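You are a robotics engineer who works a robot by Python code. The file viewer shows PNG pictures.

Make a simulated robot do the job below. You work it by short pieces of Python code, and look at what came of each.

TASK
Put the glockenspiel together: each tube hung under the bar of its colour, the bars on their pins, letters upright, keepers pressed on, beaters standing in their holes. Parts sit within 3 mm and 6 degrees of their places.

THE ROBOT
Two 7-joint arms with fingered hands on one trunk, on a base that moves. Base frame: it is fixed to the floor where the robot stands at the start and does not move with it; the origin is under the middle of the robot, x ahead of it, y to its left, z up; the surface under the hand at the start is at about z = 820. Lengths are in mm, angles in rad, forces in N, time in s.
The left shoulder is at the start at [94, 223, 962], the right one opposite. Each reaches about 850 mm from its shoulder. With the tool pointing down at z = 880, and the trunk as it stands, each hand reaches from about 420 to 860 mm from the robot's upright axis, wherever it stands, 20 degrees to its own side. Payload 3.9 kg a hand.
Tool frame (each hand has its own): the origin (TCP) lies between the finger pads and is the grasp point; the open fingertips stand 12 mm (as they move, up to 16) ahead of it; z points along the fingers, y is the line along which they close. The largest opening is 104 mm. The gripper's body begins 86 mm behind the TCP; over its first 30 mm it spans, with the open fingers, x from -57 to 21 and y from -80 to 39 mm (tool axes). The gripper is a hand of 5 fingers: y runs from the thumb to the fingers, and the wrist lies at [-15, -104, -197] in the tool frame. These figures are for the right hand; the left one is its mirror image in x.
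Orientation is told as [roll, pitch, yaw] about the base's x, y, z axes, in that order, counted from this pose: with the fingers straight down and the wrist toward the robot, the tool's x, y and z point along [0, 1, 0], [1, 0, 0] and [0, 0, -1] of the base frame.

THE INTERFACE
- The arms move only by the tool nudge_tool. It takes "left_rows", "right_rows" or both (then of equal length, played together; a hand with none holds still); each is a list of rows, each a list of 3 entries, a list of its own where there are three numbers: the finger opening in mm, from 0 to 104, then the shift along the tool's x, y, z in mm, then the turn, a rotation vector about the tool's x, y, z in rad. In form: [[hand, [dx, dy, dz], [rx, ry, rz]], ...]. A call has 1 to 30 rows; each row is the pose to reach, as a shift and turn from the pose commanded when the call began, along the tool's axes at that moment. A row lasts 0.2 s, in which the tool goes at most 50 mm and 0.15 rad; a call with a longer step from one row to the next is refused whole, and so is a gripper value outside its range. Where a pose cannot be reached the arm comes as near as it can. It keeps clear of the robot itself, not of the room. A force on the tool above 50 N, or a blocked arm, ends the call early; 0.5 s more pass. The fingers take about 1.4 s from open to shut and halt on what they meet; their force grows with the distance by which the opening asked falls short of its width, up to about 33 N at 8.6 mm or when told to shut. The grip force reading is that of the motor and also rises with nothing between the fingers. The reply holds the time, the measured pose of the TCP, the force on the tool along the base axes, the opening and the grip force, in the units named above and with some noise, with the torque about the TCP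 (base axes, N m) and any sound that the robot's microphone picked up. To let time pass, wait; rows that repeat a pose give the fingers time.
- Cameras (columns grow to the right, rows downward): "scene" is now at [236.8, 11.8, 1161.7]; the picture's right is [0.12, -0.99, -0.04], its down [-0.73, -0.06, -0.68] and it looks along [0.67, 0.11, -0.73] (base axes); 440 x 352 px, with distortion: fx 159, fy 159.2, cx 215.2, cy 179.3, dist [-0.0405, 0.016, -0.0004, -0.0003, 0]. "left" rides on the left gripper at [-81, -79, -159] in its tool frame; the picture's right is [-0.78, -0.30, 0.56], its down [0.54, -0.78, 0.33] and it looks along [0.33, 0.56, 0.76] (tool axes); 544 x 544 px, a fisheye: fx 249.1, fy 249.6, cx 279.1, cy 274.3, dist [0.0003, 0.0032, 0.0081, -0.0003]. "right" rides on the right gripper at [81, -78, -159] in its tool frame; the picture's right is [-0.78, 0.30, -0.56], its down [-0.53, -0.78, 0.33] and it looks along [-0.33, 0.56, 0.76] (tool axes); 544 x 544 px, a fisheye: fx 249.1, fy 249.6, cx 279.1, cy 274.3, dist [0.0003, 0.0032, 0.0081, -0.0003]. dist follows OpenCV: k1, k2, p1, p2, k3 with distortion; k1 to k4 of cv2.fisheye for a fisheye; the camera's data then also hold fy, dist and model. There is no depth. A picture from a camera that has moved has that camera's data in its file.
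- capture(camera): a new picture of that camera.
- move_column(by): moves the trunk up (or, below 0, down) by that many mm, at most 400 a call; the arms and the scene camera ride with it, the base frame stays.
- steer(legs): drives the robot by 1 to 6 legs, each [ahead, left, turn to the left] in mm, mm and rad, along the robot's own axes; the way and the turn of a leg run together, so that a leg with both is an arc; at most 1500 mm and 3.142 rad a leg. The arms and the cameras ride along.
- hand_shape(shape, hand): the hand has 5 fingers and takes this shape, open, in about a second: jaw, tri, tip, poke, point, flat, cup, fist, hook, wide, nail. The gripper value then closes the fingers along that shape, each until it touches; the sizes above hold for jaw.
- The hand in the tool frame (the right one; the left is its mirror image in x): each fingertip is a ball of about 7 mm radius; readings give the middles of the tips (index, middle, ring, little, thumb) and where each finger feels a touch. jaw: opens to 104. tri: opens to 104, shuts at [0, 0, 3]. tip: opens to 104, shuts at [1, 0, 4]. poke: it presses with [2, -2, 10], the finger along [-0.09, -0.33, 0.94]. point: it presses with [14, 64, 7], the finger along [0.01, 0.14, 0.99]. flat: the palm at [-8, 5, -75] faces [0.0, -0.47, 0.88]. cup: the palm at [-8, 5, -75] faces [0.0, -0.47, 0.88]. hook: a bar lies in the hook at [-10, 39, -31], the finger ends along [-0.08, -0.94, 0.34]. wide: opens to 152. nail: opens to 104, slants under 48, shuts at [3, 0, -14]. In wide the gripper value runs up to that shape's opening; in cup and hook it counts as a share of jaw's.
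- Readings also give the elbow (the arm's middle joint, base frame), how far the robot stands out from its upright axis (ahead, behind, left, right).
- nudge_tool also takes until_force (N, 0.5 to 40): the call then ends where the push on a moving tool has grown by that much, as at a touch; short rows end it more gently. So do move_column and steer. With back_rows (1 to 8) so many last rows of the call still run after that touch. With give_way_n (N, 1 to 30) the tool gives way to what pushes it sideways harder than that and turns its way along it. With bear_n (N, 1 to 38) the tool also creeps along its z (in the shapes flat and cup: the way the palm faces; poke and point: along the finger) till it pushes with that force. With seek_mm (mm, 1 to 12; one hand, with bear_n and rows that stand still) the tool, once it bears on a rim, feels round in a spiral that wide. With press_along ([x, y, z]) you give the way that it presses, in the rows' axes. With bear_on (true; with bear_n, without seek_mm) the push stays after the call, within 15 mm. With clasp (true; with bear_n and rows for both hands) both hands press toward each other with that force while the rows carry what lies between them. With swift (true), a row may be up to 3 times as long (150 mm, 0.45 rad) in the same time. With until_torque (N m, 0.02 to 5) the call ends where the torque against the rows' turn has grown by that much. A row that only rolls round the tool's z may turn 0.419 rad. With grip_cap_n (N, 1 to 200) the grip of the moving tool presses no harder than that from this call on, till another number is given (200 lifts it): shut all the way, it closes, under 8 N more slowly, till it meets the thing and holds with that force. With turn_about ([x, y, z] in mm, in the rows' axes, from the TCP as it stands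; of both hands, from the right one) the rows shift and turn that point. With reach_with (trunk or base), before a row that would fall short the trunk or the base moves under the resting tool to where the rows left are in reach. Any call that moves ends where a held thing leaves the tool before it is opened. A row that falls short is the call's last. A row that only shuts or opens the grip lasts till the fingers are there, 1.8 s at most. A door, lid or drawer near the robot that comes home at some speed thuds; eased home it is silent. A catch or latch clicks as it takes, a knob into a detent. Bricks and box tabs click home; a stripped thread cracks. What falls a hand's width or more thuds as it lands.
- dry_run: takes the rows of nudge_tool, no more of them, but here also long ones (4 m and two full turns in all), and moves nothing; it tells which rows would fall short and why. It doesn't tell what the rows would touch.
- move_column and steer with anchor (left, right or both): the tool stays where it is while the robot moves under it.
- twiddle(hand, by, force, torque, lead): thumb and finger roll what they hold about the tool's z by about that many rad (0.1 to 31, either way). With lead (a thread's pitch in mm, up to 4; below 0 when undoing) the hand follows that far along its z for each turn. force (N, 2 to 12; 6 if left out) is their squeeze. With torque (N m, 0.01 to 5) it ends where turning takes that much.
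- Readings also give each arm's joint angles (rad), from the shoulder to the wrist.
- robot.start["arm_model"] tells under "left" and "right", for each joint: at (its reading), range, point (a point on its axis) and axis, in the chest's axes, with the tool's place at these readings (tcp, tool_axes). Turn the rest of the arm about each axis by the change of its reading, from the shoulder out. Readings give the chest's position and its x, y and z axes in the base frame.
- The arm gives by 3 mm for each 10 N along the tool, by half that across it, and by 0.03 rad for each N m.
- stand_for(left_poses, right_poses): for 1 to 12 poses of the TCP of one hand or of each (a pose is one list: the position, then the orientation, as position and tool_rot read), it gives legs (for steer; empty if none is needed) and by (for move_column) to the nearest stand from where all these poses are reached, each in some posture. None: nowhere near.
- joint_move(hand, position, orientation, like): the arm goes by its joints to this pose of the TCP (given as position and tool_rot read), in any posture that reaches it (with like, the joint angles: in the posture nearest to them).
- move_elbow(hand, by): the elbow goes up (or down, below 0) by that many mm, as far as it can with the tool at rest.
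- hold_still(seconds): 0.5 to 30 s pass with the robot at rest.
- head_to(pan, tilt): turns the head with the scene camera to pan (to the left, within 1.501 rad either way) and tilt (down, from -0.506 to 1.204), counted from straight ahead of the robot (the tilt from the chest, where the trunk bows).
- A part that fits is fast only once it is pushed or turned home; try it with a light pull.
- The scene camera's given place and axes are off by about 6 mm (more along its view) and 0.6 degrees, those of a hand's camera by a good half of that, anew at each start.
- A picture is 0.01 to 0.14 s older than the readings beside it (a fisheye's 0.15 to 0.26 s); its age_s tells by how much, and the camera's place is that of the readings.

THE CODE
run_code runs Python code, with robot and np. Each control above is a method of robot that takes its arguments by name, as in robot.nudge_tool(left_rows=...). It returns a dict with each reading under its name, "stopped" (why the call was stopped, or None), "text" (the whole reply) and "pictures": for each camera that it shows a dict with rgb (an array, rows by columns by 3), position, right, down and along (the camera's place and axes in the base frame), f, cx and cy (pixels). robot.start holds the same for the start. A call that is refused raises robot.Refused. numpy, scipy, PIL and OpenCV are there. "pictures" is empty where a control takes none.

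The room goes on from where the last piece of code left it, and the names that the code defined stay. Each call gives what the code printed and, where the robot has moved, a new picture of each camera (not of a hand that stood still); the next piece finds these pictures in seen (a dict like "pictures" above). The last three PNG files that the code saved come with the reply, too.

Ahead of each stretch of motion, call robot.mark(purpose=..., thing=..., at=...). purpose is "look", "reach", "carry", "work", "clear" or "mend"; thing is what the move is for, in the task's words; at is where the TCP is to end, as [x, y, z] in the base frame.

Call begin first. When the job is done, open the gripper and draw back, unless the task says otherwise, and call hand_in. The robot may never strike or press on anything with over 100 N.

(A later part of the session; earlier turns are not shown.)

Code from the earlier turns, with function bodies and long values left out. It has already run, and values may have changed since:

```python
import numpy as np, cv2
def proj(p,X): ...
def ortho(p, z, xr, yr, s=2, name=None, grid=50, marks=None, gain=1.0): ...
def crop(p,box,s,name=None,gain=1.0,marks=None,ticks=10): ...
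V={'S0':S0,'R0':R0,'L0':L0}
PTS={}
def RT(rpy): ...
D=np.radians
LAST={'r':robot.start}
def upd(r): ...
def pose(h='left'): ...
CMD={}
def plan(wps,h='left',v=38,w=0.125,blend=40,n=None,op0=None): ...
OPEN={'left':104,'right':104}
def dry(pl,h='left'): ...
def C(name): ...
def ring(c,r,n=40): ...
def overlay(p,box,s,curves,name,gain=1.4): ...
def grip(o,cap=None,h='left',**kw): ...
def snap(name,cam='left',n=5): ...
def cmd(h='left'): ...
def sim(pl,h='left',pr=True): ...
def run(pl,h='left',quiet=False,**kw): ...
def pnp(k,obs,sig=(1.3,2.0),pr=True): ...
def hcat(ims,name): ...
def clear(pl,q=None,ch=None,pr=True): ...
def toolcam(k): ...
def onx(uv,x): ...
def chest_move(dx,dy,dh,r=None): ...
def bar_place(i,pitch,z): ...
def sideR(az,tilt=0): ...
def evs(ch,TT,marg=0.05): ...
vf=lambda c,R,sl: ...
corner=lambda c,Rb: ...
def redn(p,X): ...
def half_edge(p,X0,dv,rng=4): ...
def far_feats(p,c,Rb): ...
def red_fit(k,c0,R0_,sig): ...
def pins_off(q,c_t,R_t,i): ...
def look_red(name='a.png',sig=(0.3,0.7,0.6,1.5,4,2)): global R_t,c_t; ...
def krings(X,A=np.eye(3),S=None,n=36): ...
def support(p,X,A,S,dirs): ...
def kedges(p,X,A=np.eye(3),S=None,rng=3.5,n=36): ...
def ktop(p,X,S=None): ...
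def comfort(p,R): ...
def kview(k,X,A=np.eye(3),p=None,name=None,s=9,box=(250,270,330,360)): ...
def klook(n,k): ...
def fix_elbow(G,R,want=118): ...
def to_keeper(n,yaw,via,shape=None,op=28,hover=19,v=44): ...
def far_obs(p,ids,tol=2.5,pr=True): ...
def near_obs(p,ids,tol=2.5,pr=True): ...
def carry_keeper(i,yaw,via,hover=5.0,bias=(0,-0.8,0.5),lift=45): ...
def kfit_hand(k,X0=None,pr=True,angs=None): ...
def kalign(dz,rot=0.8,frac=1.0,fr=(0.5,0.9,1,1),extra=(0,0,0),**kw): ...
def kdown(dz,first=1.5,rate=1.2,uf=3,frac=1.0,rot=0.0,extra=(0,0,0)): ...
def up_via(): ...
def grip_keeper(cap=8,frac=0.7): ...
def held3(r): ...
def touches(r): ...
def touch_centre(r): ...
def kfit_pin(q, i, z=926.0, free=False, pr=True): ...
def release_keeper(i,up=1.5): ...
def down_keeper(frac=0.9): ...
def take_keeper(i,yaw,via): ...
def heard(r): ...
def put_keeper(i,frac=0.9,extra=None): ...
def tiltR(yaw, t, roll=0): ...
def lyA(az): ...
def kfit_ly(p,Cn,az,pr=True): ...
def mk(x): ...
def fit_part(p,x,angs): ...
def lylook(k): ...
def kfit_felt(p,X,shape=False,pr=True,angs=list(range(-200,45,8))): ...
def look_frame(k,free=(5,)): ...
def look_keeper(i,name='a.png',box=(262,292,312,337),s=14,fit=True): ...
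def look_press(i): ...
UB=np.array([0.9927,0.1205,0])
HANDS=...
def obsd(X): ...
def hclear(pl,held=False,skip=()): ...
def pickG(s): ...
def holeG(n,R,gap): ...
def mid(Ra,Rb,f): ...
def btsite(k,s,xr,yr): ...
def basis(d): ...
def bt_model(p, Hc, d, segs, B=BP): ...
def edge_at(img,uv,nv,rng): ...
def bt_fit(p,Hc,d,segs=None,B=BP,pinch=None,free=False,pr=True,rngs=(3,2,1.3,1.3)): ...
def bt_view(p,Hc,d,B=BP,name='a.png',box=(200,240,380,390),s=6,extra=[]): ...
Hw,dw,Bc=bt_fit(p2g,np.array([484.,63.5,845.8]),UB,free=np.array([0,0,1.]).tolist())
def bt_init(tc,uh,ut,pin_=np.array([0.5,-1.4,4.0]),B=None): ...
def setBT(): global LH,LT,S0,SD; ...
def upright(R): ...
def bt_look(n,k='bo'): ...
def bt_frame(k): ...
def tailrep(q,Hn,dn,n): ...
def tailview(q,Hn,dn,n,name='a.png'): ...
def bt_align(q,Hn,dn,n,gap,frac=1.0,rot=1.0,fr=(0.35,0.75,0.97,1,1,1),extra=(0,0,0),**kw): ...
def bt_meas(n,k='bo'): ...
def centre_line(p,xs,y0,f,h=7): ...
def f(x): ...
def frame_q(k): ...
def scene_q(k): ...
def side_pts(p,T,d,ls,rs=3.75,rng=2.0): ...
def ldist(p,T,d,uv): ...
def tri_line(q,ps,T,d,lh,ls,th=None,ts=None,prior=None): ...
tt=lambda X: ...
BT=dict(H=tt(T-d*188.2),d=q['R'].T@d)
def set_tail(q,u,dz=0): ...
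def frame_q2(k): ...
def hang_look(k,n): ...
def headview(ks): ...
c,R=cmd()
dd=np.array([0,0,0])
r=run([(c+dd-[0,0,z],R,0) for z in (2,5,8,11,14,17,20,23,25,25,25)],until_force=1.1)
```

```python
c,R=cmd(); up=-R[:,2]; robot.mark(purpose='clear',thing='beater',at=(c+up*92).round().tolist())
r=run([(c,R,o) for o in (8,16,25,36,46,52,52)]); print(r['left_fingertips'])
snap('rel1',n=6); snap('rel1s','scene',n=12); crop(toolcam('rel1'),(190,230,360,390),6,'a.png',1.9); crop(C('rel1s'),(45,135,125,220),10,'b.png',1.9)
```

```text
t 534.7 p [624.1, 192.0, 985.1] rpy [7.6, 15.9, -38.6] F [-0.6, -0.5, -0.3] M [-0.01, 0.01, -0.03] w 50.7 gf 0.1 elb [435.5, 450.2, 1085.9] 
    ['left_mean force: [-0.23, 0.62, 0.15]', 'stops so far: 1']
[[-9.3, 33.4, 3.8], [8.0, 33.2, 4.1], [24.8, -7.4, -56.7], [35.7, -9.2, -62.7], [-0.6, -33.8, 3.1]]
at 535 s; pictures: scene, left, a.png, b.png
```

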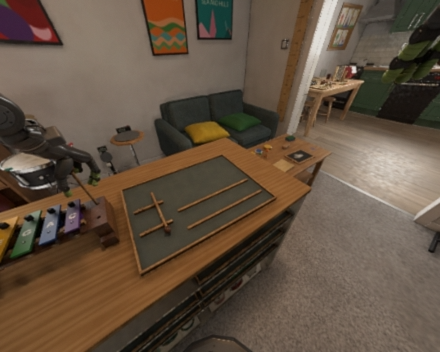

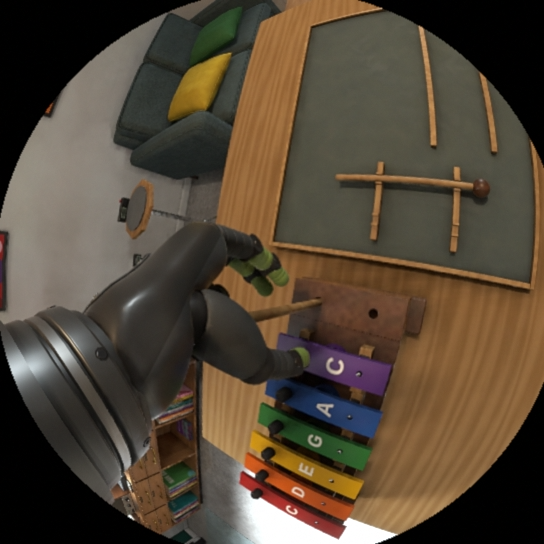

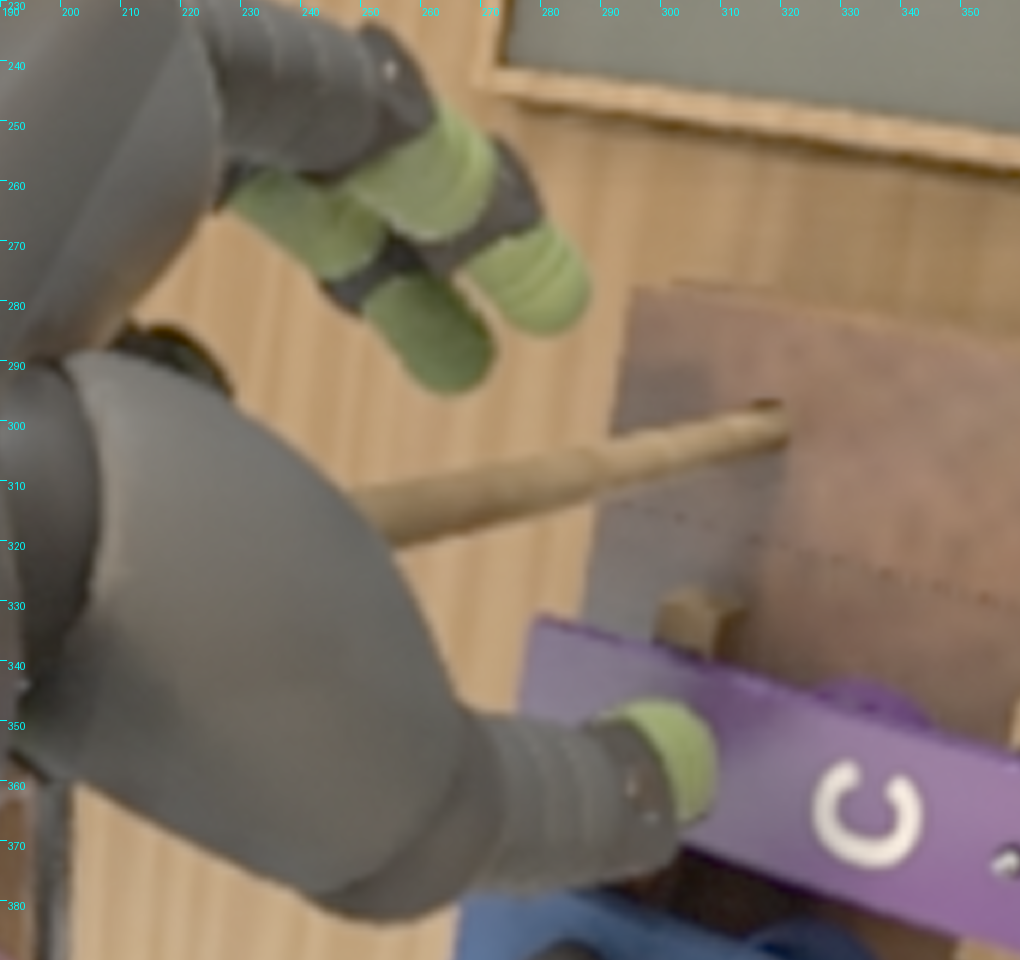

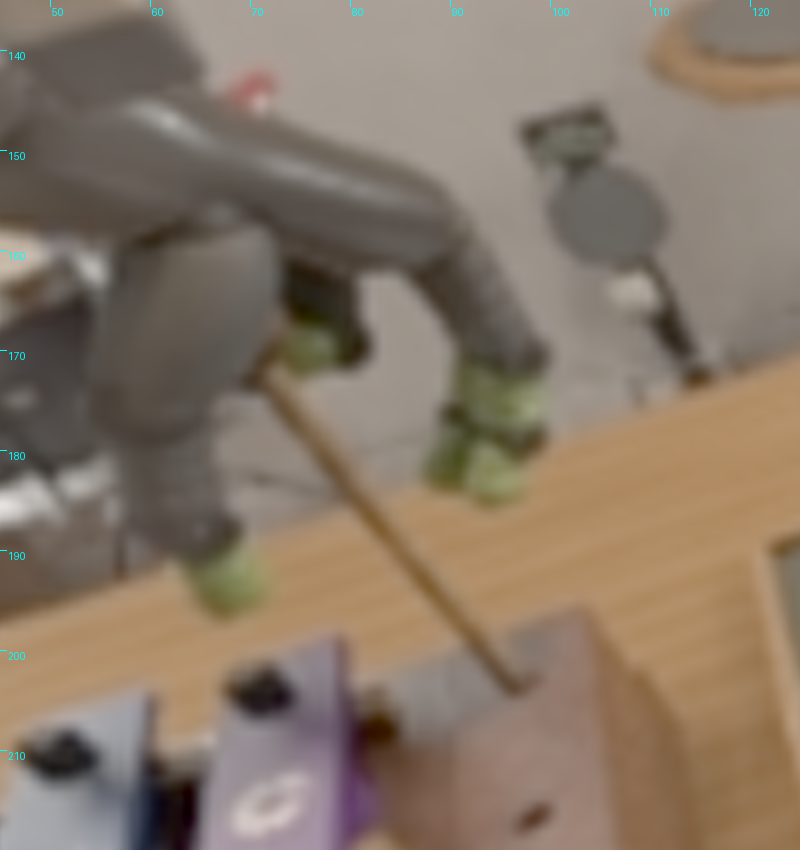

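```python
FULL={'bh1'}; HIDE=set(); STAND=[PTS['bh1']+[0,0,138.2]]
TB=16; RP=tiltR(-83.1,-TB); BT=dict(d=np.array([np.cos(D(TB)),0,np.sin(D(TB))])); LH=55.0; S0=np.array([-0.6,-0.7,3.4]); SD=BT['d']; BT['H']=S0-SD*LH; LT=Bc['L']-LH
PTS['headR']=np.array([490.8,9.8,845.8]); G=pickG('R'); print(G)
CMD['left']=(pose()[0],cmd()[1]); c,R0=cmd()
plA=plan([(c+[0,0,108],R0,52),(np.array([575,95,1085.]),mid(R0,RP,0.45),52),(G+[-4,8,150],mid(R0,RP,0.9),52),(G+[0,0,85],RP,52)],blend=14,v=40,w=0.125)
j0=[j for j,x in enumerate(plA) if x[0][2]>1085][0]; print(len(plA),j0)
HANDS_open=[((-9,33,4),7),((8,33,4),7),((0,-34,3),9)]; HK=list(HANDS); HANDS=HK+HANDS_open
o=hclear(plA[j0:]+[(G,RP,20)]); o=sim(plA+[(G,RP,20)]); HANDS=HK
RF=upright(sideR(-85,TB)); F=holeG('bh2',RF,10); CMD['left']=(G,RP)
plB=plan([(G+[0,0,30],RP,0),(G+[4,10,90],mid(RP,RF,0.15),0),(G+[2,45,165],mid(RP,RF,0.5),0),(F+[-24,-32,22],mid(RP,RF,0.92),0),(F+[-4,0,9],RF,0),(F,RF,0)],blend=25,v=40,w=0.12)
CMD['left']=(c,R0)
oo=sim(plA+[(G,RP,20)]+plB,pr=False); keepr=LAST['r']; r2=dict(keepr); r2['left_joint angles']=oo[len(plA)][0].tolist(); LAST['r']=r2
o=hclear(plB,held=True); o=hclear(plB[-1:]+[(F-[0,0,z],RF,0) for z in (15,30,45,62)]); LAST['r']=keepr
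print([tuple((p+R_@(S0+SD*LT)).round().astype(int).tolist()) for p,R_,o_ in plB]); clear(plA+[(G,RP,20)]+plB+[(F-[0,0,62],RF,0)]); d=dry(plA+[(G,RP,20)]+plB+[(F-[0,0,62],RF,0)])
```

```text
[545.12  15.69 849.23]
13 3
{'bars': (50, 'arm0.9', 10), 'keep': (103, 'arm0.9', 10), 'blk': (76, 'arm0.9', 10), 'tray': (-3, 'h21', 10), 'beater': (26, 'h1', 0)} margin 0.14 ikerr 0.0 max dq 0.24
0 [624. 192. 999.] q [2.21, 1.33, -1.56, 1.81, 1.55, -1.68, 0.3] elb [ 436.  447. 1090.] wr [ 580.  212. 1217.] 0.0
4 [ 605.  155. 1090.] q [2.34, 1.17, -1.46, 1.71, 1.65, -1.81, 0.24] elb [ 454.  413. 1129.] wr [ 555.  188. 1305.] 0.0
8 [ 556.   54. 1036.] q [2.2, 1.15, -1.44, 2.01, 1.66, -1.45, 0.17] elb [ 464.  404. 1113.] wr [ 498.  130. 1238.] 0.0
12 [545.  16. 934.] q [1.97, 1.21, -1.54, 2.18, 1.47, -1.1, 0.05] elb [ 466.  412. 1076.] wr [ 493.  115. 1128.] 0.0
13 [545.  16. 849.] q [1.81, 1.23, -1.65, 2.22, 1.22, -0.93, 0.12] elb [ 465.  416. 1051.] wr [ 493.  115. 1043.] 0.0
{'bars': (55, 'arm1.0', 0), 'keep': (68, 'h12', 19), 'blk': (81, 'arm1.0', 0), 'tray': (12, 'h0', 0), 'beater': (17, 'h4', 19), 'bars*': (32, 'tail', 19), 'keep*': (72, 'tail', 19), 'blk*': (6, 'tail', 19), 'tray*': (11, 'head', 0), 'beater*': (50, 'tail', 13)} margin 0.18 ikerr 0.0 max dq 0.11
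{'bars': (20, 'h12', 4), 'keep': (22, 'h12', 4), 'blk': (42, 'h12', 4), 'tray': (107, 'h12', 4), 'beater': (15, 'h3', 1)} margin 0.20 ikerr 0.0 max dq 0.09
[(678, 32, 861), (678, 38, 882), (677, 50, 895), (674, 62, 907), (670, 73, 911), (664, 82, 913), (657, 92, 914), (649, 100, 916), (641, 107, 919), (632, 114, 920), (622, 121, 921), (613, 130, 921), (603, 138, 922), (594, 145, 923), (584, 151, 926), (575, 156, 929), (567, 160, 933), (564, 168, 932), (568, 179, 925), (573, 180, 915)]
elbow clearance (107, array([ 465.,  416., 1051.]), array([545.,  16., 849.])) min z 1004 ik err 0.0 end q [1.98, 2.15, -1.77, 2.31, 1.77, -0.32, 1.09] [ 213.  552. 1004.]
dry: every row is in reach
left fingertips at the last pose, as now bent (base frame): [[606.0, 181.0, 994.0], [606.0, 185.0, 977.0], [561.0, 244.0, 978.0], [558.0, 253.0, 969.0], [539.0, 179.0, 985.0]]
at 535 s; pictures: scene
```

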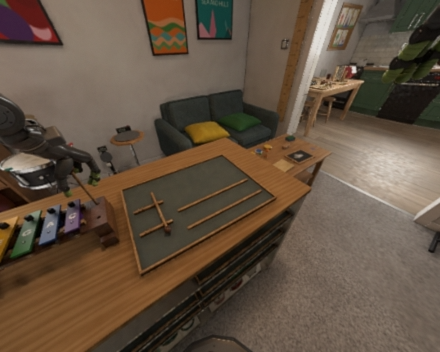

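```python
c,R0=cmd(); robot.mark(purpose='clear',thing='beater',at=(c+[0,0,105]).round().tolist())
r=run(plA[:4]); 
if not r['stopped']:
    robot.mark(purpose='reach',thing='beater',at=G.round().tolist()); r=run(plA[4:])
if not r['stopped']:
    fix_elbow(G,RP,want=116)
    r=upd(robot.hand_shape(shape='tip',hand='left')); OPEN['left']=104; c=cmd()[0]; t=G+[0.5,-1.5,17]
    r=run([(c+(t-c)*f,RP,o) for f,o in [(0.08,86),(0.25,68),(0.48,50),(0.7,34),(0.88,24),(0.98,24),(1,24),(1,24),(1,24)]],until_force=3); print(r['left_fingertips'])
    def btsite(k,s,xr,yr):
        snap(k,n=10); p=C(k); p2=dict(p); p2['position']=p['position']+[0,0,0.8]; P,R=pose(); B=P+[0,0,0.8]+np.array(LAST['r']['left_fingertips'])[[0,4]]@R.T; print(B,'mid',B.mean(0),'read-cmd',P-cmd()[0])
        ortho(p2,845.8,xr,yr,s=8,name='b.png',gain=1.8,grid=10,marks=list(B)+[PTS['head'+s]]); return p2
    p2=btsite('b2_h','R',(470,585),(-20,55))
```

```text
t 536.0 p [619.2, 184.5, 1092.9] rpy [7.7, 14.8, -40.0] F [0.6, -0.2, 0.7] M [-0.01, 0.02, 0.0] w 50.7 gf 0.1 elb [451.5, 413.6, 1125.3] 
    ['stops so far: 1']
t 538.3 p [545.5, 15.1, 933.6] rpy [16.2, 0.2, -83.1] F [0.1, 0.0, 0.3] M [0.02, 0.04, -0.02] w 50.6 gf 0.0 elb [464.3, 412.3, 1074.5] 
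    ['stops so far: 1']
t 539.7 p [544.2, 15.9, 933.0] rpy [16.0, 0.1, -83.3] F [0.7, -0.7, -0.1] M [0.01, 0.03, 0.01] w 50.6 gf 0.0 elb [457.2, 415.9, 1098.5] 
    ['stops so far: 1']
clearance now 121
t 543.9 p [545.3, 14.9, 865.6] rpy [16.0, 0.1, -83.2] F [0.0, 0.2, 0.4] M [0.0, -0.03, 0.01] w 25.9 gf 0.1 elb [466.5, 418.1, 1077.2] 
    ['left_mean force: [0.09, -0.86, -0.02]', 'stops so far: 1']
[[-0.9, 19.4, 5.1], [8.8, -4.2, -48.5], [24.8, -7.4, -56.7], [35.7, -9.2, -62.7], [0.0, -18.8, 2.8]]
[[548.14  -4.29 861.21]
 [543.84  33.66 863.75]] mid [545.99  14.69 862.48] read-cmd [-0.32  0.71 -0.63]
at 544 s; pictures: scene, left, b.png
```

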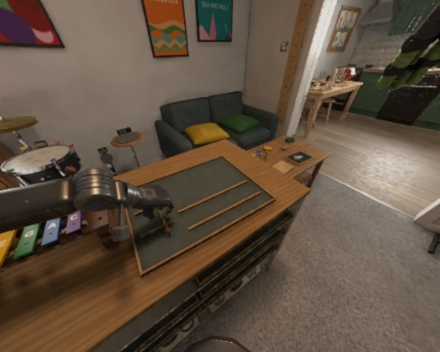

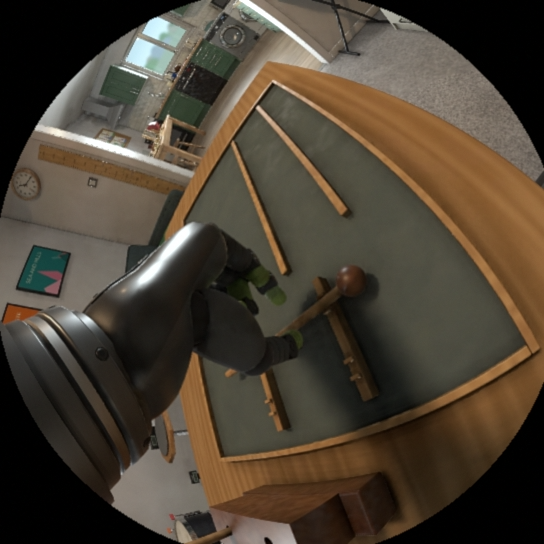

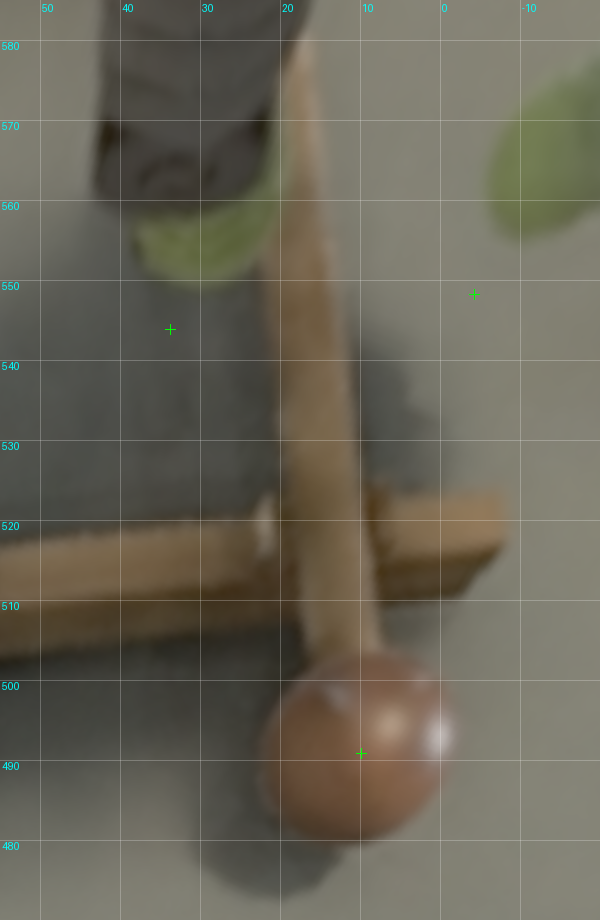

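```python
c,R=cmd(); d=np.array([-0.3,1.2,-17.0])
r=run([(c+d*[min(1,1.7*f),min(1,1.7*f),f],R,o) for f,o in ((0.22,24),(0.52,22),(0.8,20),(0.95,18),(1,18),(1,18),(1,18))],until_force=2.0,grip_cap_n=9); print(r['left_fingertips'])
p2=btsite('b2_d','R',(470,585),(-20,55))
Hw,dw,_=bt_fit(p2,PTS['headR'],UB,segs=list(np.arange(14,40,3.))+list(np.arange(176,187,2.)),B=dict(Bc,rs=3.8)); P,R=pose(); P=P+[0,0,0.8]; Ht=R.T@(Hw-P); dt=R.T@dw; print('stick at the pinch',Ht+dt*((S0-Ht)@dt))
```

```text
t 545.8 p [545.1, 14.9, 849.7] rpy [16.0, 0.1, -83.2] F [-0.6, 0.8, 0.3] M [0.03, 0.01, -0.06] w 19.0 gf 0.2 elb [460.1, 414.5, 1071.9] 
    ['left_mean force: [0.12, 0.06, -0.39]', 'stops so far: 1']
[[0.5, 15.6, 3.7], [8.9, -4.1, -48.0], [25.2, -6.9, -54.9], [36.0, -7.9, -62.5], [0.7, -17.0, 2.9]]
[[548.44  -0.41 847.05]
 [544.55  31.96 847.94]] mid [546.49  15.78 847.5 ] read-cmd [-0.22 -0.49  0.47]
head [492.73   7.55 843.  ] dir [0.9931, 0.1167, 0.0061] tail [679.66  29.51 844.14] {'rh': 11.29, 'rs': 4.06, 'L': 188.22} med 0.31
stick at the pinch [-1.62  1.2   7.  ]
at 546 s; pictures: scene, left, b.png
```

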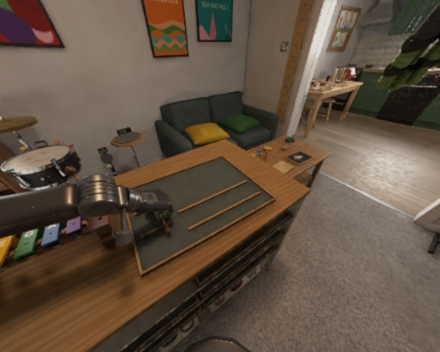

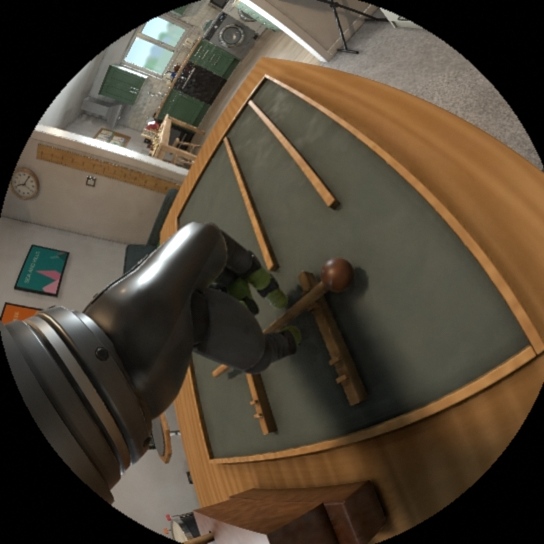

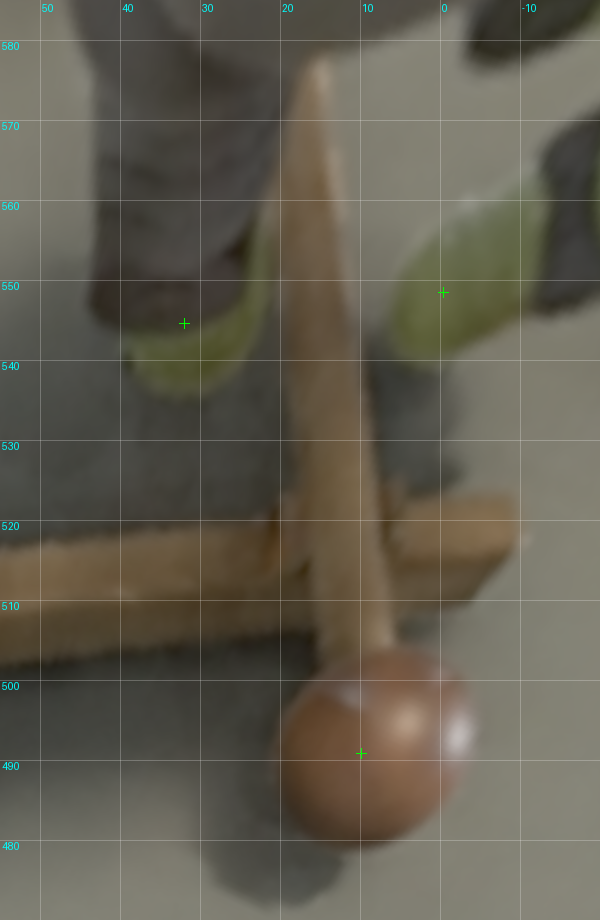

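```python
c,R=cmd(); d=np.array([0,-0.3,-2.6])
r=run([(c+d*f,R,o) for f,o in ((0.5,16),(1,14),(1,14))],until_force=2.0,grip_cap_n=9)
r=grip(0,9); print(r['left_fingertips'])
p2=btsite('b2_g','R',(470,585),(-20,55)); P,R=pose(); P=P+[0,0,0.8]
print([ (P+R@np.array(t)).round(1) for t in r['left_touch'] if t is not None] if r.get('left_touch') else None)
Hw,dw,_=bt_fit(p2,Hw,dw,segs=list(np.arange(14,38,3.))+list(np.arange(172,187,2.)),B=dict(Bc,rs=3.8)); Ht=R.T@(Hw-P); dt=R.T@dw; print('stick at the pinch',Ht+dt*((S0-Ht)@dt),np.degrees(np.arcsin(dt[1:])))
bt_view(p2,Hw,dw,Bc,'a.png')
```

```text
t 546.7 p [544.7, 15.2, 847.3] rpy [16.0, 0.1, -83.2] F [-0.9, -1.0, 0.3] M [-0.01, -0.01, 0.01] w 14.2 gf 0.0 elb [465.4, 416.7, 1070.5] 
    ['stops so far: 1']
t 548.1 p [544.7, 15.3, 847.3] rpy [16.0, 0.1, -83.2] F [-0.3, -0.3, 0.1] M [0.0, 0.04, 0.0] w 6.0 gf 8.9 elb [465.4, 414.2, 1072.9] 
    ['left_mean force: [-0.22, -0.18, -0.07]', 'left_touch: [[-0.7, 3.8, 3.1], -, -, -, [-0.5, -4.4, 2.4]]', 'stops so far: 1']
[[-1.0, 8.0, 4.0], [9.2, -4.6, -52.5], [25.3, -7.9, -61.0], [36.2, -8.1, -66.7], [-0.1, -10.2, 2.0]]
[[545.79   7.38 843.96]
 [543.94  25.49 846.17]] mid [544.87  16.43 845.07] read-cmd [-0.62  0.21  0.67]
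[array([545.3,  11.6, 844.9]), array([544.4,  19.7, 845.7])]
head [494.18   6.93 841.83] dir [0.9943, 0.1062, -0.0007] tail [681.33  26.93 841.7 ] {'rh': 11.29, 'rs': 4.01, 'L': 188.22} med 0.34
stick at the pinch [-1.44  2.97  6.14] [ 0.71 16.08]
at 548 s; pictures: scene, left, b.png, a.png
```

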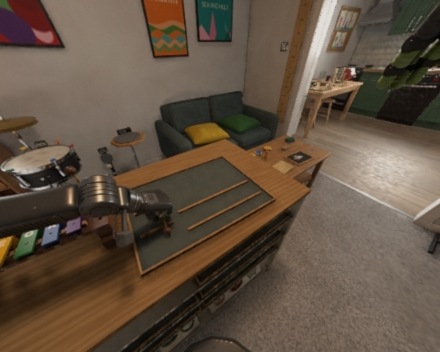

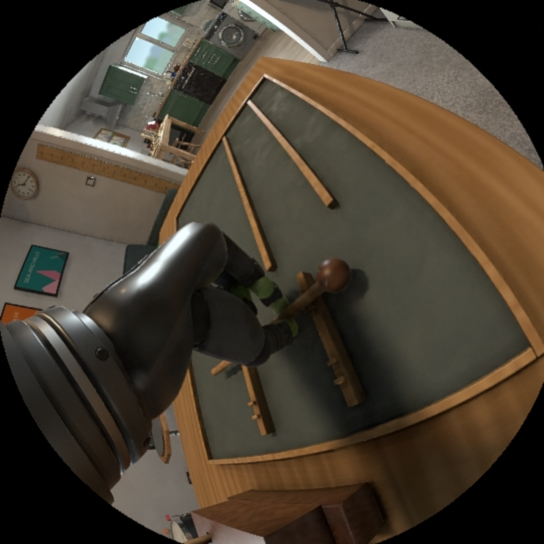

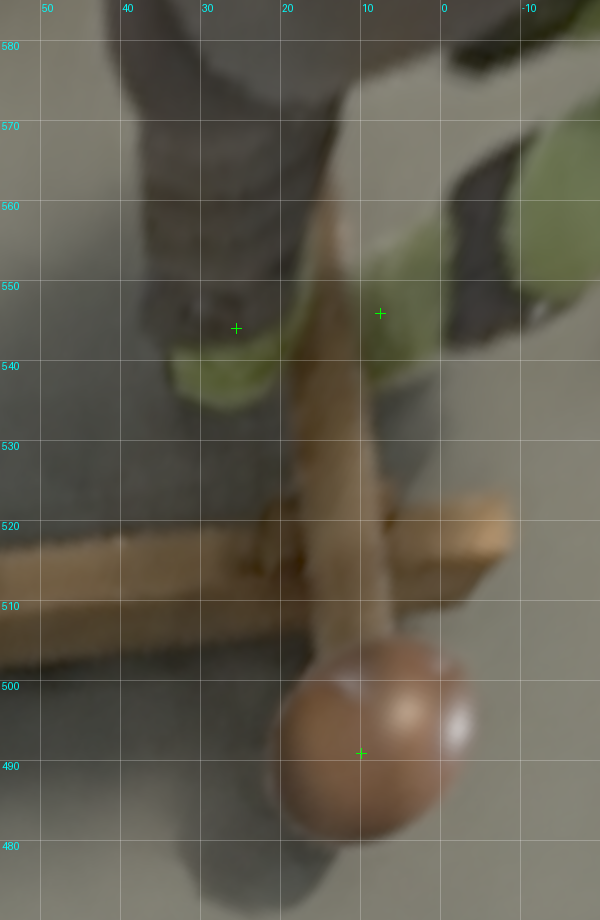

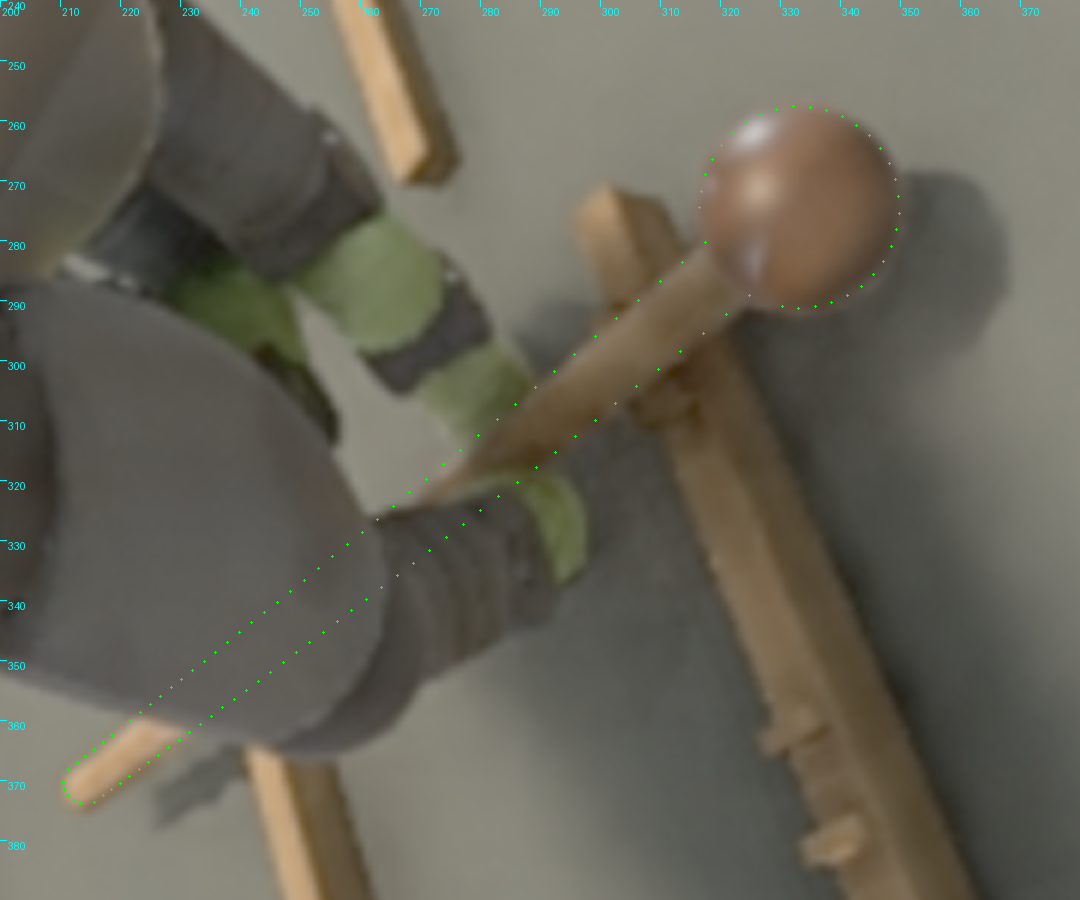

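```python
PIN=np.array([-0.6,-0.1,2.9]); SEG3=list(np.arange(15,38,2.5))+list(np.arange(170,187,1.5))
def inhand(k,rngs=(3,2,1.3,1.0),segs=None):
    tc=toolcam(k); Hn,dn,Bn=bt_fit(tc,BT['H'],BT['d'],segs or SEG3,B=dict(Bc,rs=3.8,rh=11.1),pinch=(PIN,0.15),rngs=rngs); print('angles',np.degrees(np.arcsin(dn[1:]))); return Hn,dn
BT=dict(H=Ht+(PIN-(Ht+dt*((S0-Ht)@dt))),d=dt); Hn,dn=inhand('b2_g'); BT=dict(H=Hn,d=dn)
CMD['left']=(pose()[0],cmd()[1]); c,R=cmd(); robot.mark(purpose='carry',thing='beater',at=holeG('bh2',RF,-50).round().tolist())
r=run([(c+[0,0,z],R,0) for z in (3,9,18,27,32,33,33)]); print(r['left_fingertips'])
snap('b2_l',n=10); Hn,dn=inhand('b2_l'); bt_view(toolcam('b2_l'),Hn,dn,Bc)
```

```text
head [-51.42  -0.59 -12.85] dir [0.9557, 0.0237, 0.2934] tail [128.46   3.86  42.38] {'rh': 11.1, 'rs': 3.9, 'L': 188.22} med 0.36
angles [ 1.36 17.06]
t 549.7 p [544.3, 14.1, 880.7] rpy [16.0, 0.1, -83.2] F [0.0, -0.1, -0.2] M [0.02, -0.02, -0.03] w 6.0 gf 9.2 elb [461.0, 412.5, 1085.8] 
    ['left_touch: [[-0.8, 2.5, 3.4], -, -, -, [0.1, -5.1, 2.1]]', 'stops so far: 1']
[[-1.0, 8.0, 4.0], [7.4, -1.9, -58.8], [24.6, -3.6, -67.1], [37.2, -5.2, -70.5], [-0.1, -10.2, 2.0]]
head [-51.75  -0.53 -12.51] dir [0.958, 0.0193, 0.2863] tail [128.56   3.11  41.37] {'rh': 11.1, 'rs': 3.41, 'L': 188.22} med 0.29
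angles [ 1.11 16.63]
at 550 s; pictures: scene, left, a.png
```

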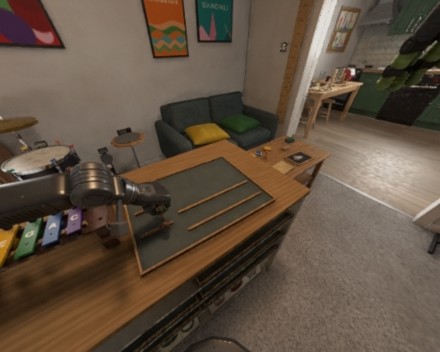

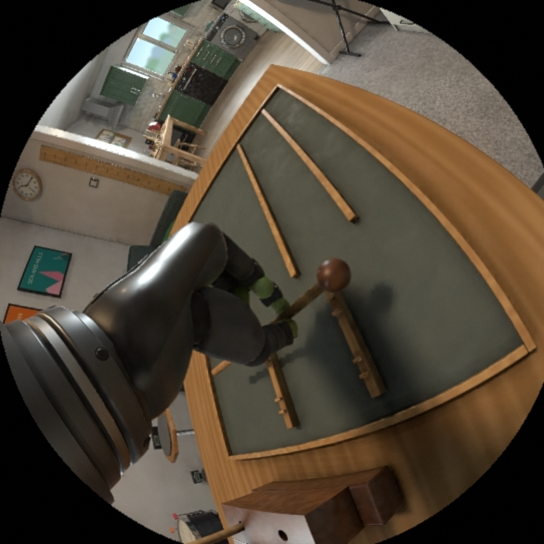

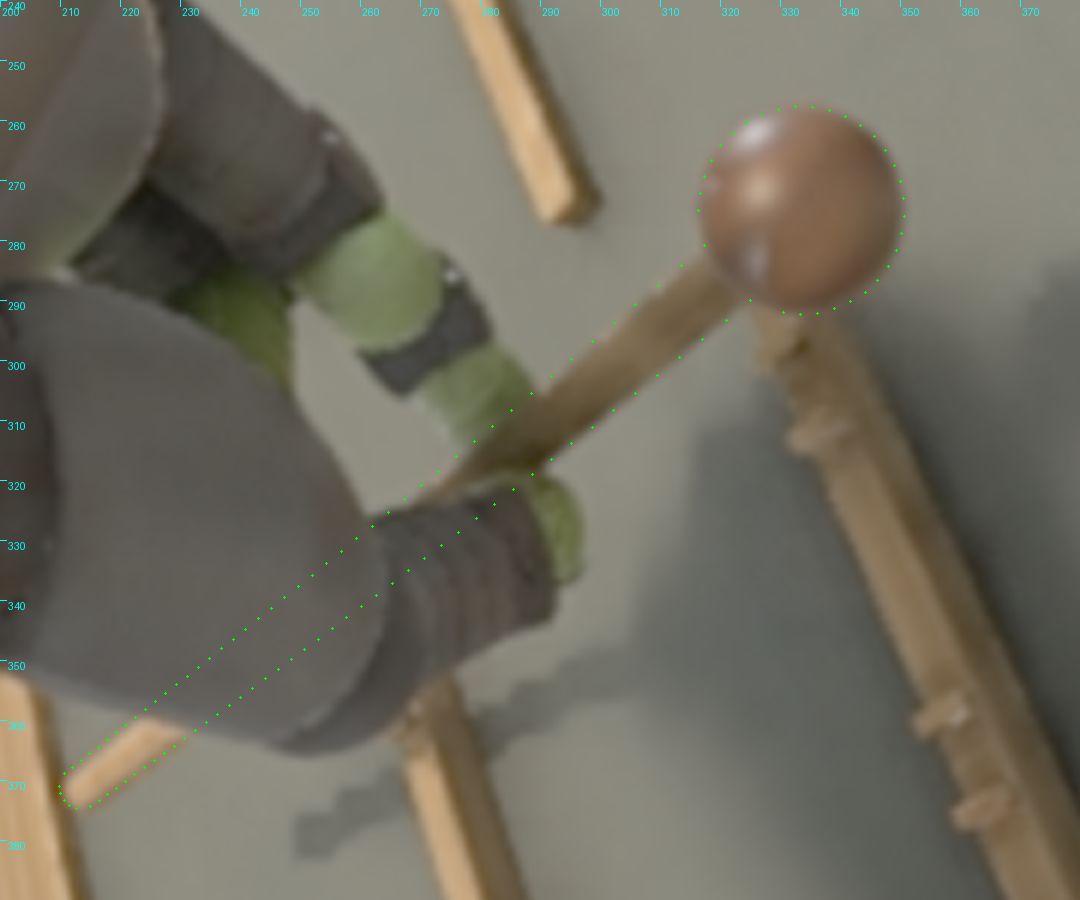

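```python
BT=dict(H=Hn,d=dn); SD=dn; LH=float((PIN-Hn)@dn); S0=Hn+dn*LH; LT=Bc['L']-LH
RF=upright(sideR(-84,TB)); F=holeG('bh2',RF,10); c,R=cmd()
plB=plan([(c+[4,8,62],mid(R,RF,0.12),0),(c+[0,42,138],mid(R,RF,0.48),0),(F+[-24,-34,22],mid(R,RF,0.92),0),(F+[-5,0,9],RF,0),(F,RF,0)],blend=25,v=38,w=0.115)+[(F,RF,0)]*4
o=hclear(plB,held=True); o=hclear(plB+[(F-[0,0,z],RF,0) for z in (15,30,45,62)])
print([tuple((p+R_@(S0+SD*LT)).round().astype(int).tolist()) for p,R_,o_ in plB]); cl,e,_=clear(plB+[(F-[0,0,62],RF,0)]); dr=dry(plB+[(F-[0,0,62],RF,0)])
def b2_meas(k,n='bh2'):
    snap(k,n=12); Hn,dn=inhand(k); q=frame_q3(k); T=tailrep(q,Hn,dn,n); tailview(q,Hn,dn,n); print('true-cmd',q['P']-cmd()[0])
    bt_view(q,q['P']+q['R']@Hn,q['R']@dn,Bc,'b.png',box=(170,240,380,420),s=5,extra=[ring(PTS['bh1'],4.65,16),ring(PTS['bh2'],4.65,16)]); return q,Hn,dn
def frame_q3(k): return frame_q(k)
if cl>105 and 'every row' in dr['text']:
    r=run(plB); print(r['left_fingertips'])
    if not r['stopped']: q,Hn,dn=b2_meas('b2_o')
```

```text
{'bars': (81, 'arm1.0', 7), 'keep': (71, 'h12', 19), 'blk': (94, 'h15', 0), 'tray': (39, 'h0', 0), 'beater': (18, 'h4', 19), 'bars*': (32, 'tail', 19), 'keep*': (72, 'tail', 19), 'blk*': (6, 'tail', 19), 'tray*': (40, 'head', 0), 'beater*': (50, 'tail', 12)} margin 0.16 ikerr 0.0 max dq 0.11
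{'bars': (22, 'h12', 27), 'keep': (25, 'h12', 27), 'blk': (43, 'h12', 27), 'tray': (39, 'h0', 0), 'beater': (16, 'h3', 24)} margin 0.16 ikerr 0.0 max dq 0.11
[(679, 33, 883), (679, 43, 900), (677, 56, 917), (673, 66, 919), (668, 76, 921), (661, 85, 922), (654, 94, 924), (645, 101, 926), (637, 108, 926), (628, 116, 927), (619, 124, 926), (610, 132, 926), (601, 140, 926), (592, 146, 927), (583, 151, 928), (574, 155, 931), (566, 158, 933), (564, 167, 932), (568, 179, 924), (573, 180, 915), (573, 180, 915), (573, 180, 915), (573, 180, 915), (573, 180, 915)]
elbow clearance (142, array([ 394.,  489., 1063.]), array([ 546.,   50., 1001.])) min z 973 ik err 0.0 end q [2.17, 2.17, -1.88, 2.32, 1.6, -0.45, 1.24] [214. 547. 973.]
dry: every row is in reach
left fingertips at the last pose, as now bent (base frame): [[581.0, 180.0, 987.0], [565.0, 241.0, 997.0], [561.0, 253.0, 983.0], [559.0, 261.0, 973.0], [563.0, 180.0, 987.0]]
t 555.3 p [571.0, 183.7, 1049.6] rpy [-73.5, 0.8, 5.7] F [1.1, 0.8, -0.6] M [-0.01, -0.01, -0.01] w 6.0 gf 9.4 elb [230.9, 542.8, 978.2] 
    ['left_mean force: [0.09, -0.11, -0.15]', 'left_touch: [[-1.0, 2.6, 2.9], -, -, -, [-1.1, -3.8, 2.2]]', 'stops so far: 1']
[[-1.0, 8.0, 4.0], [7.4, -1.9, -58.8], [24.6, -3.6, -67.1], [37.2, -5.2, -70.5], [-1.6, -9.6, 1.7]]
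head [-50.87   1.55 -10.76] dir [0.9646, 0.0122, 0.2636] tail [130.68   3.85  38.85] {'rh': 11.1, 'rs': 3.46, 'L': 188.22} med 0.27
angles [ 0.7  15.28]
pnp b2_o 1 rms 0.00 true-read [0.32 0.18 0.03]
tail [573.29 184.07 913.26] hole-tail [-0.19 -3.82 -8.51] lean [ 0.21 -1.26] ray [ 0.31 -0.4  -0.87]
true-cmd [-1.    0.86 -0.18]
at 555 s; pictures: scene, left, a.png, b.png
```

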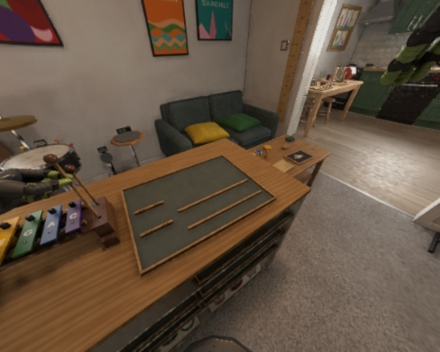

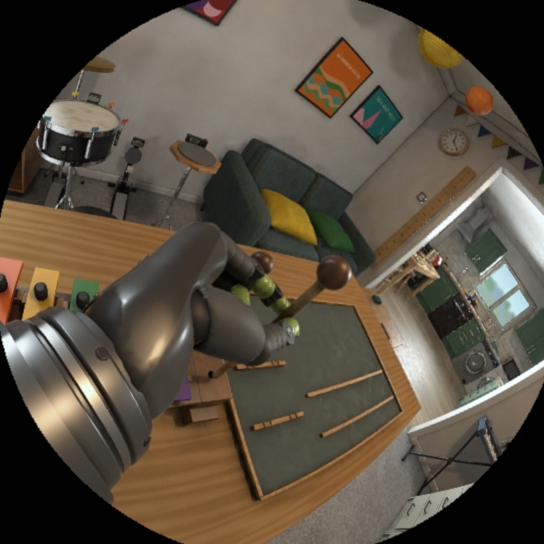

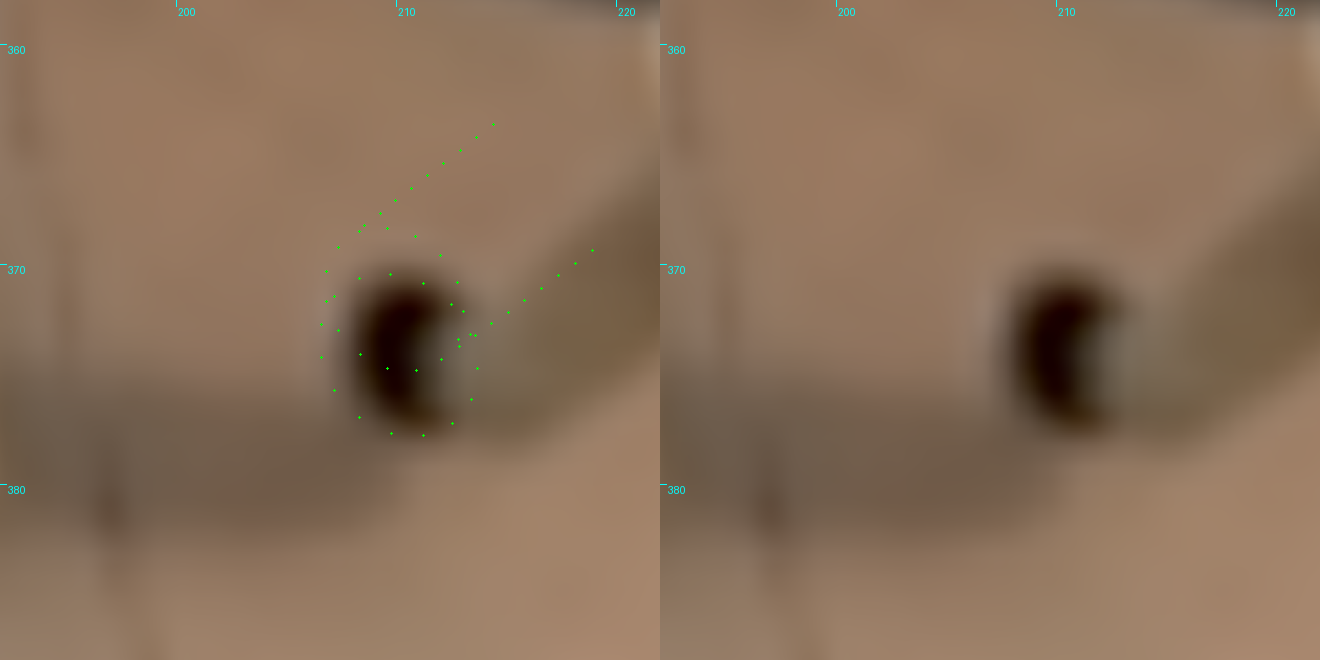

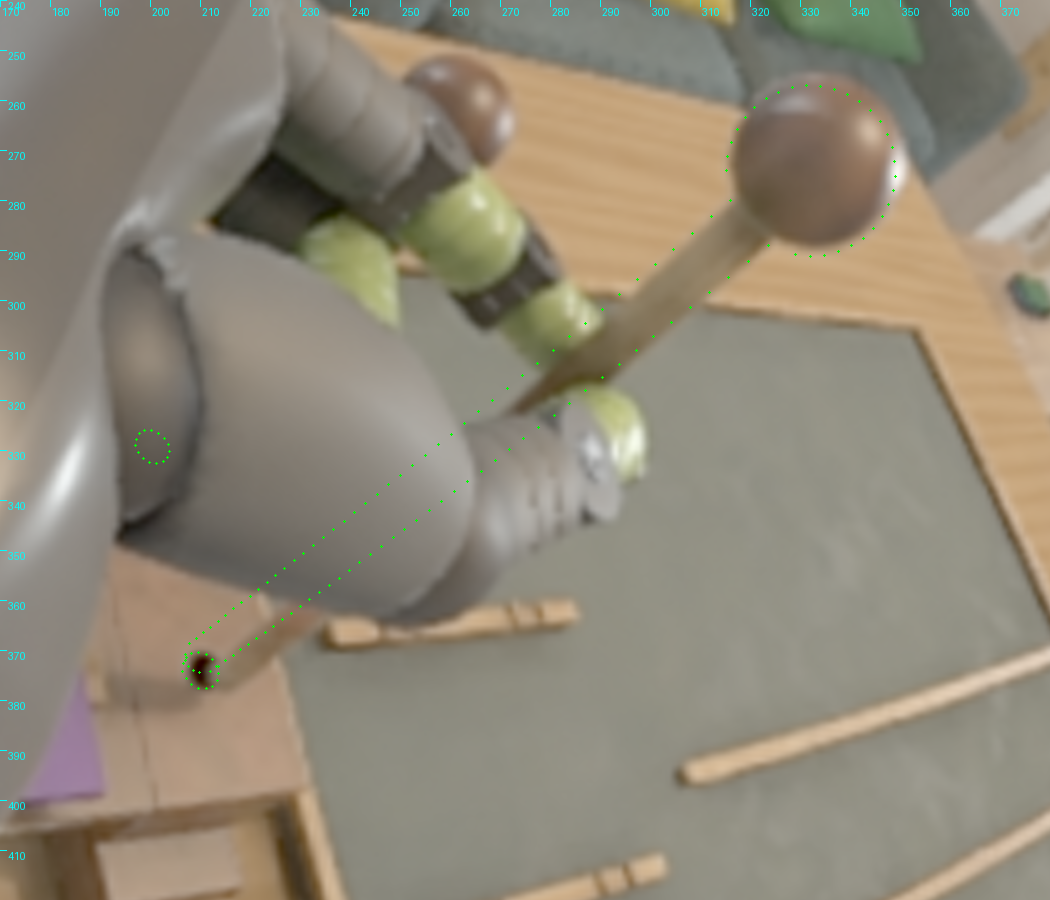

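```python
def hole_q(k,uh,n='bh2'): return pnp(k,[(PTS[n],np.array(uh,float),0.1)],sig=(1.5,3.0))
tc=toolcam('b2_o'); PIN=np.array([-0.9,-0.1,2.8])
H0,d0=bt_init(tc,(333.7,271.6),(214.2,375.0),pin_=PIN); BT=dict(H=H0,d=d0); print(H0,d0)
Hn,dn=inhand('b2_o',rngs=(1.0,0.8))
q=hole_q('b2_o',(211.1,374.1)); T=tailrep(q,H0,d0,'bh2'); T=tailrep(q,Hn,dn,'bh2'); tailview(q,Hn,dn,'bh2'); print(proj(tc,Hn),proj(tc,Hn+dn*Bc['L']))
bt_view(q,q['P']+q['R']@Hn,q['R']@dn,Bc,'c.png',box=(190,240,360,390),s=6)
snap('b2_os','scene',n=24); ps=dict(C('b2_os')); ps['cx']+=0.5; ps['cy']-=0.32; v=proj(ps,T).round().astype(int); dw=q['R']@dn
hcat([overlay(ps,(v[0]-24,v[1]-28,v[0]+10,v[1]+10),18,[bt_model(ps,T-dw*188.2,dw,np.arange(100,189,8.),dict(Bc,rs=3.75))[0][30:],ring(PTS['bh2'],4.65,12)],'b.png',1.3),crop(ps,(v[0]-24,v[1]-28,v[0]+10,v[1]+10),18,None,1.3)],'b.png')
```

```text
[-53.04   1.05 -13.2 ] [ 0.96 -0.01  0.29]
head [-53.21   0.75 -13.68] dir [0.956, -0.0148, 0.293] tail [126.73  -2.03  41.47] {'rh': 11.1, 'rs': 3.77, 'L': 188.22} med 0.17
angles [-0.85 17.04]
pnp b2_o 1 rms 0.00 true-read [ 0.39  1.08 -0.45]
tail [568.38 181.36 915.59] hole-tail [  4.72  -1.11 -10.84] lean [1.54 0.34] ray [ 0.29 -0.41 -0.86]
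tail [567.9 180.9 915.9] hole-tail [  5.2   -0.64 -11.15] lean [1.58 0.59] ray [ 0.29 -0.41 -0.86]
[333.98 271.74] [214.82 375.46]
at 555 s; pictures: a.png, c.png, b.png
```

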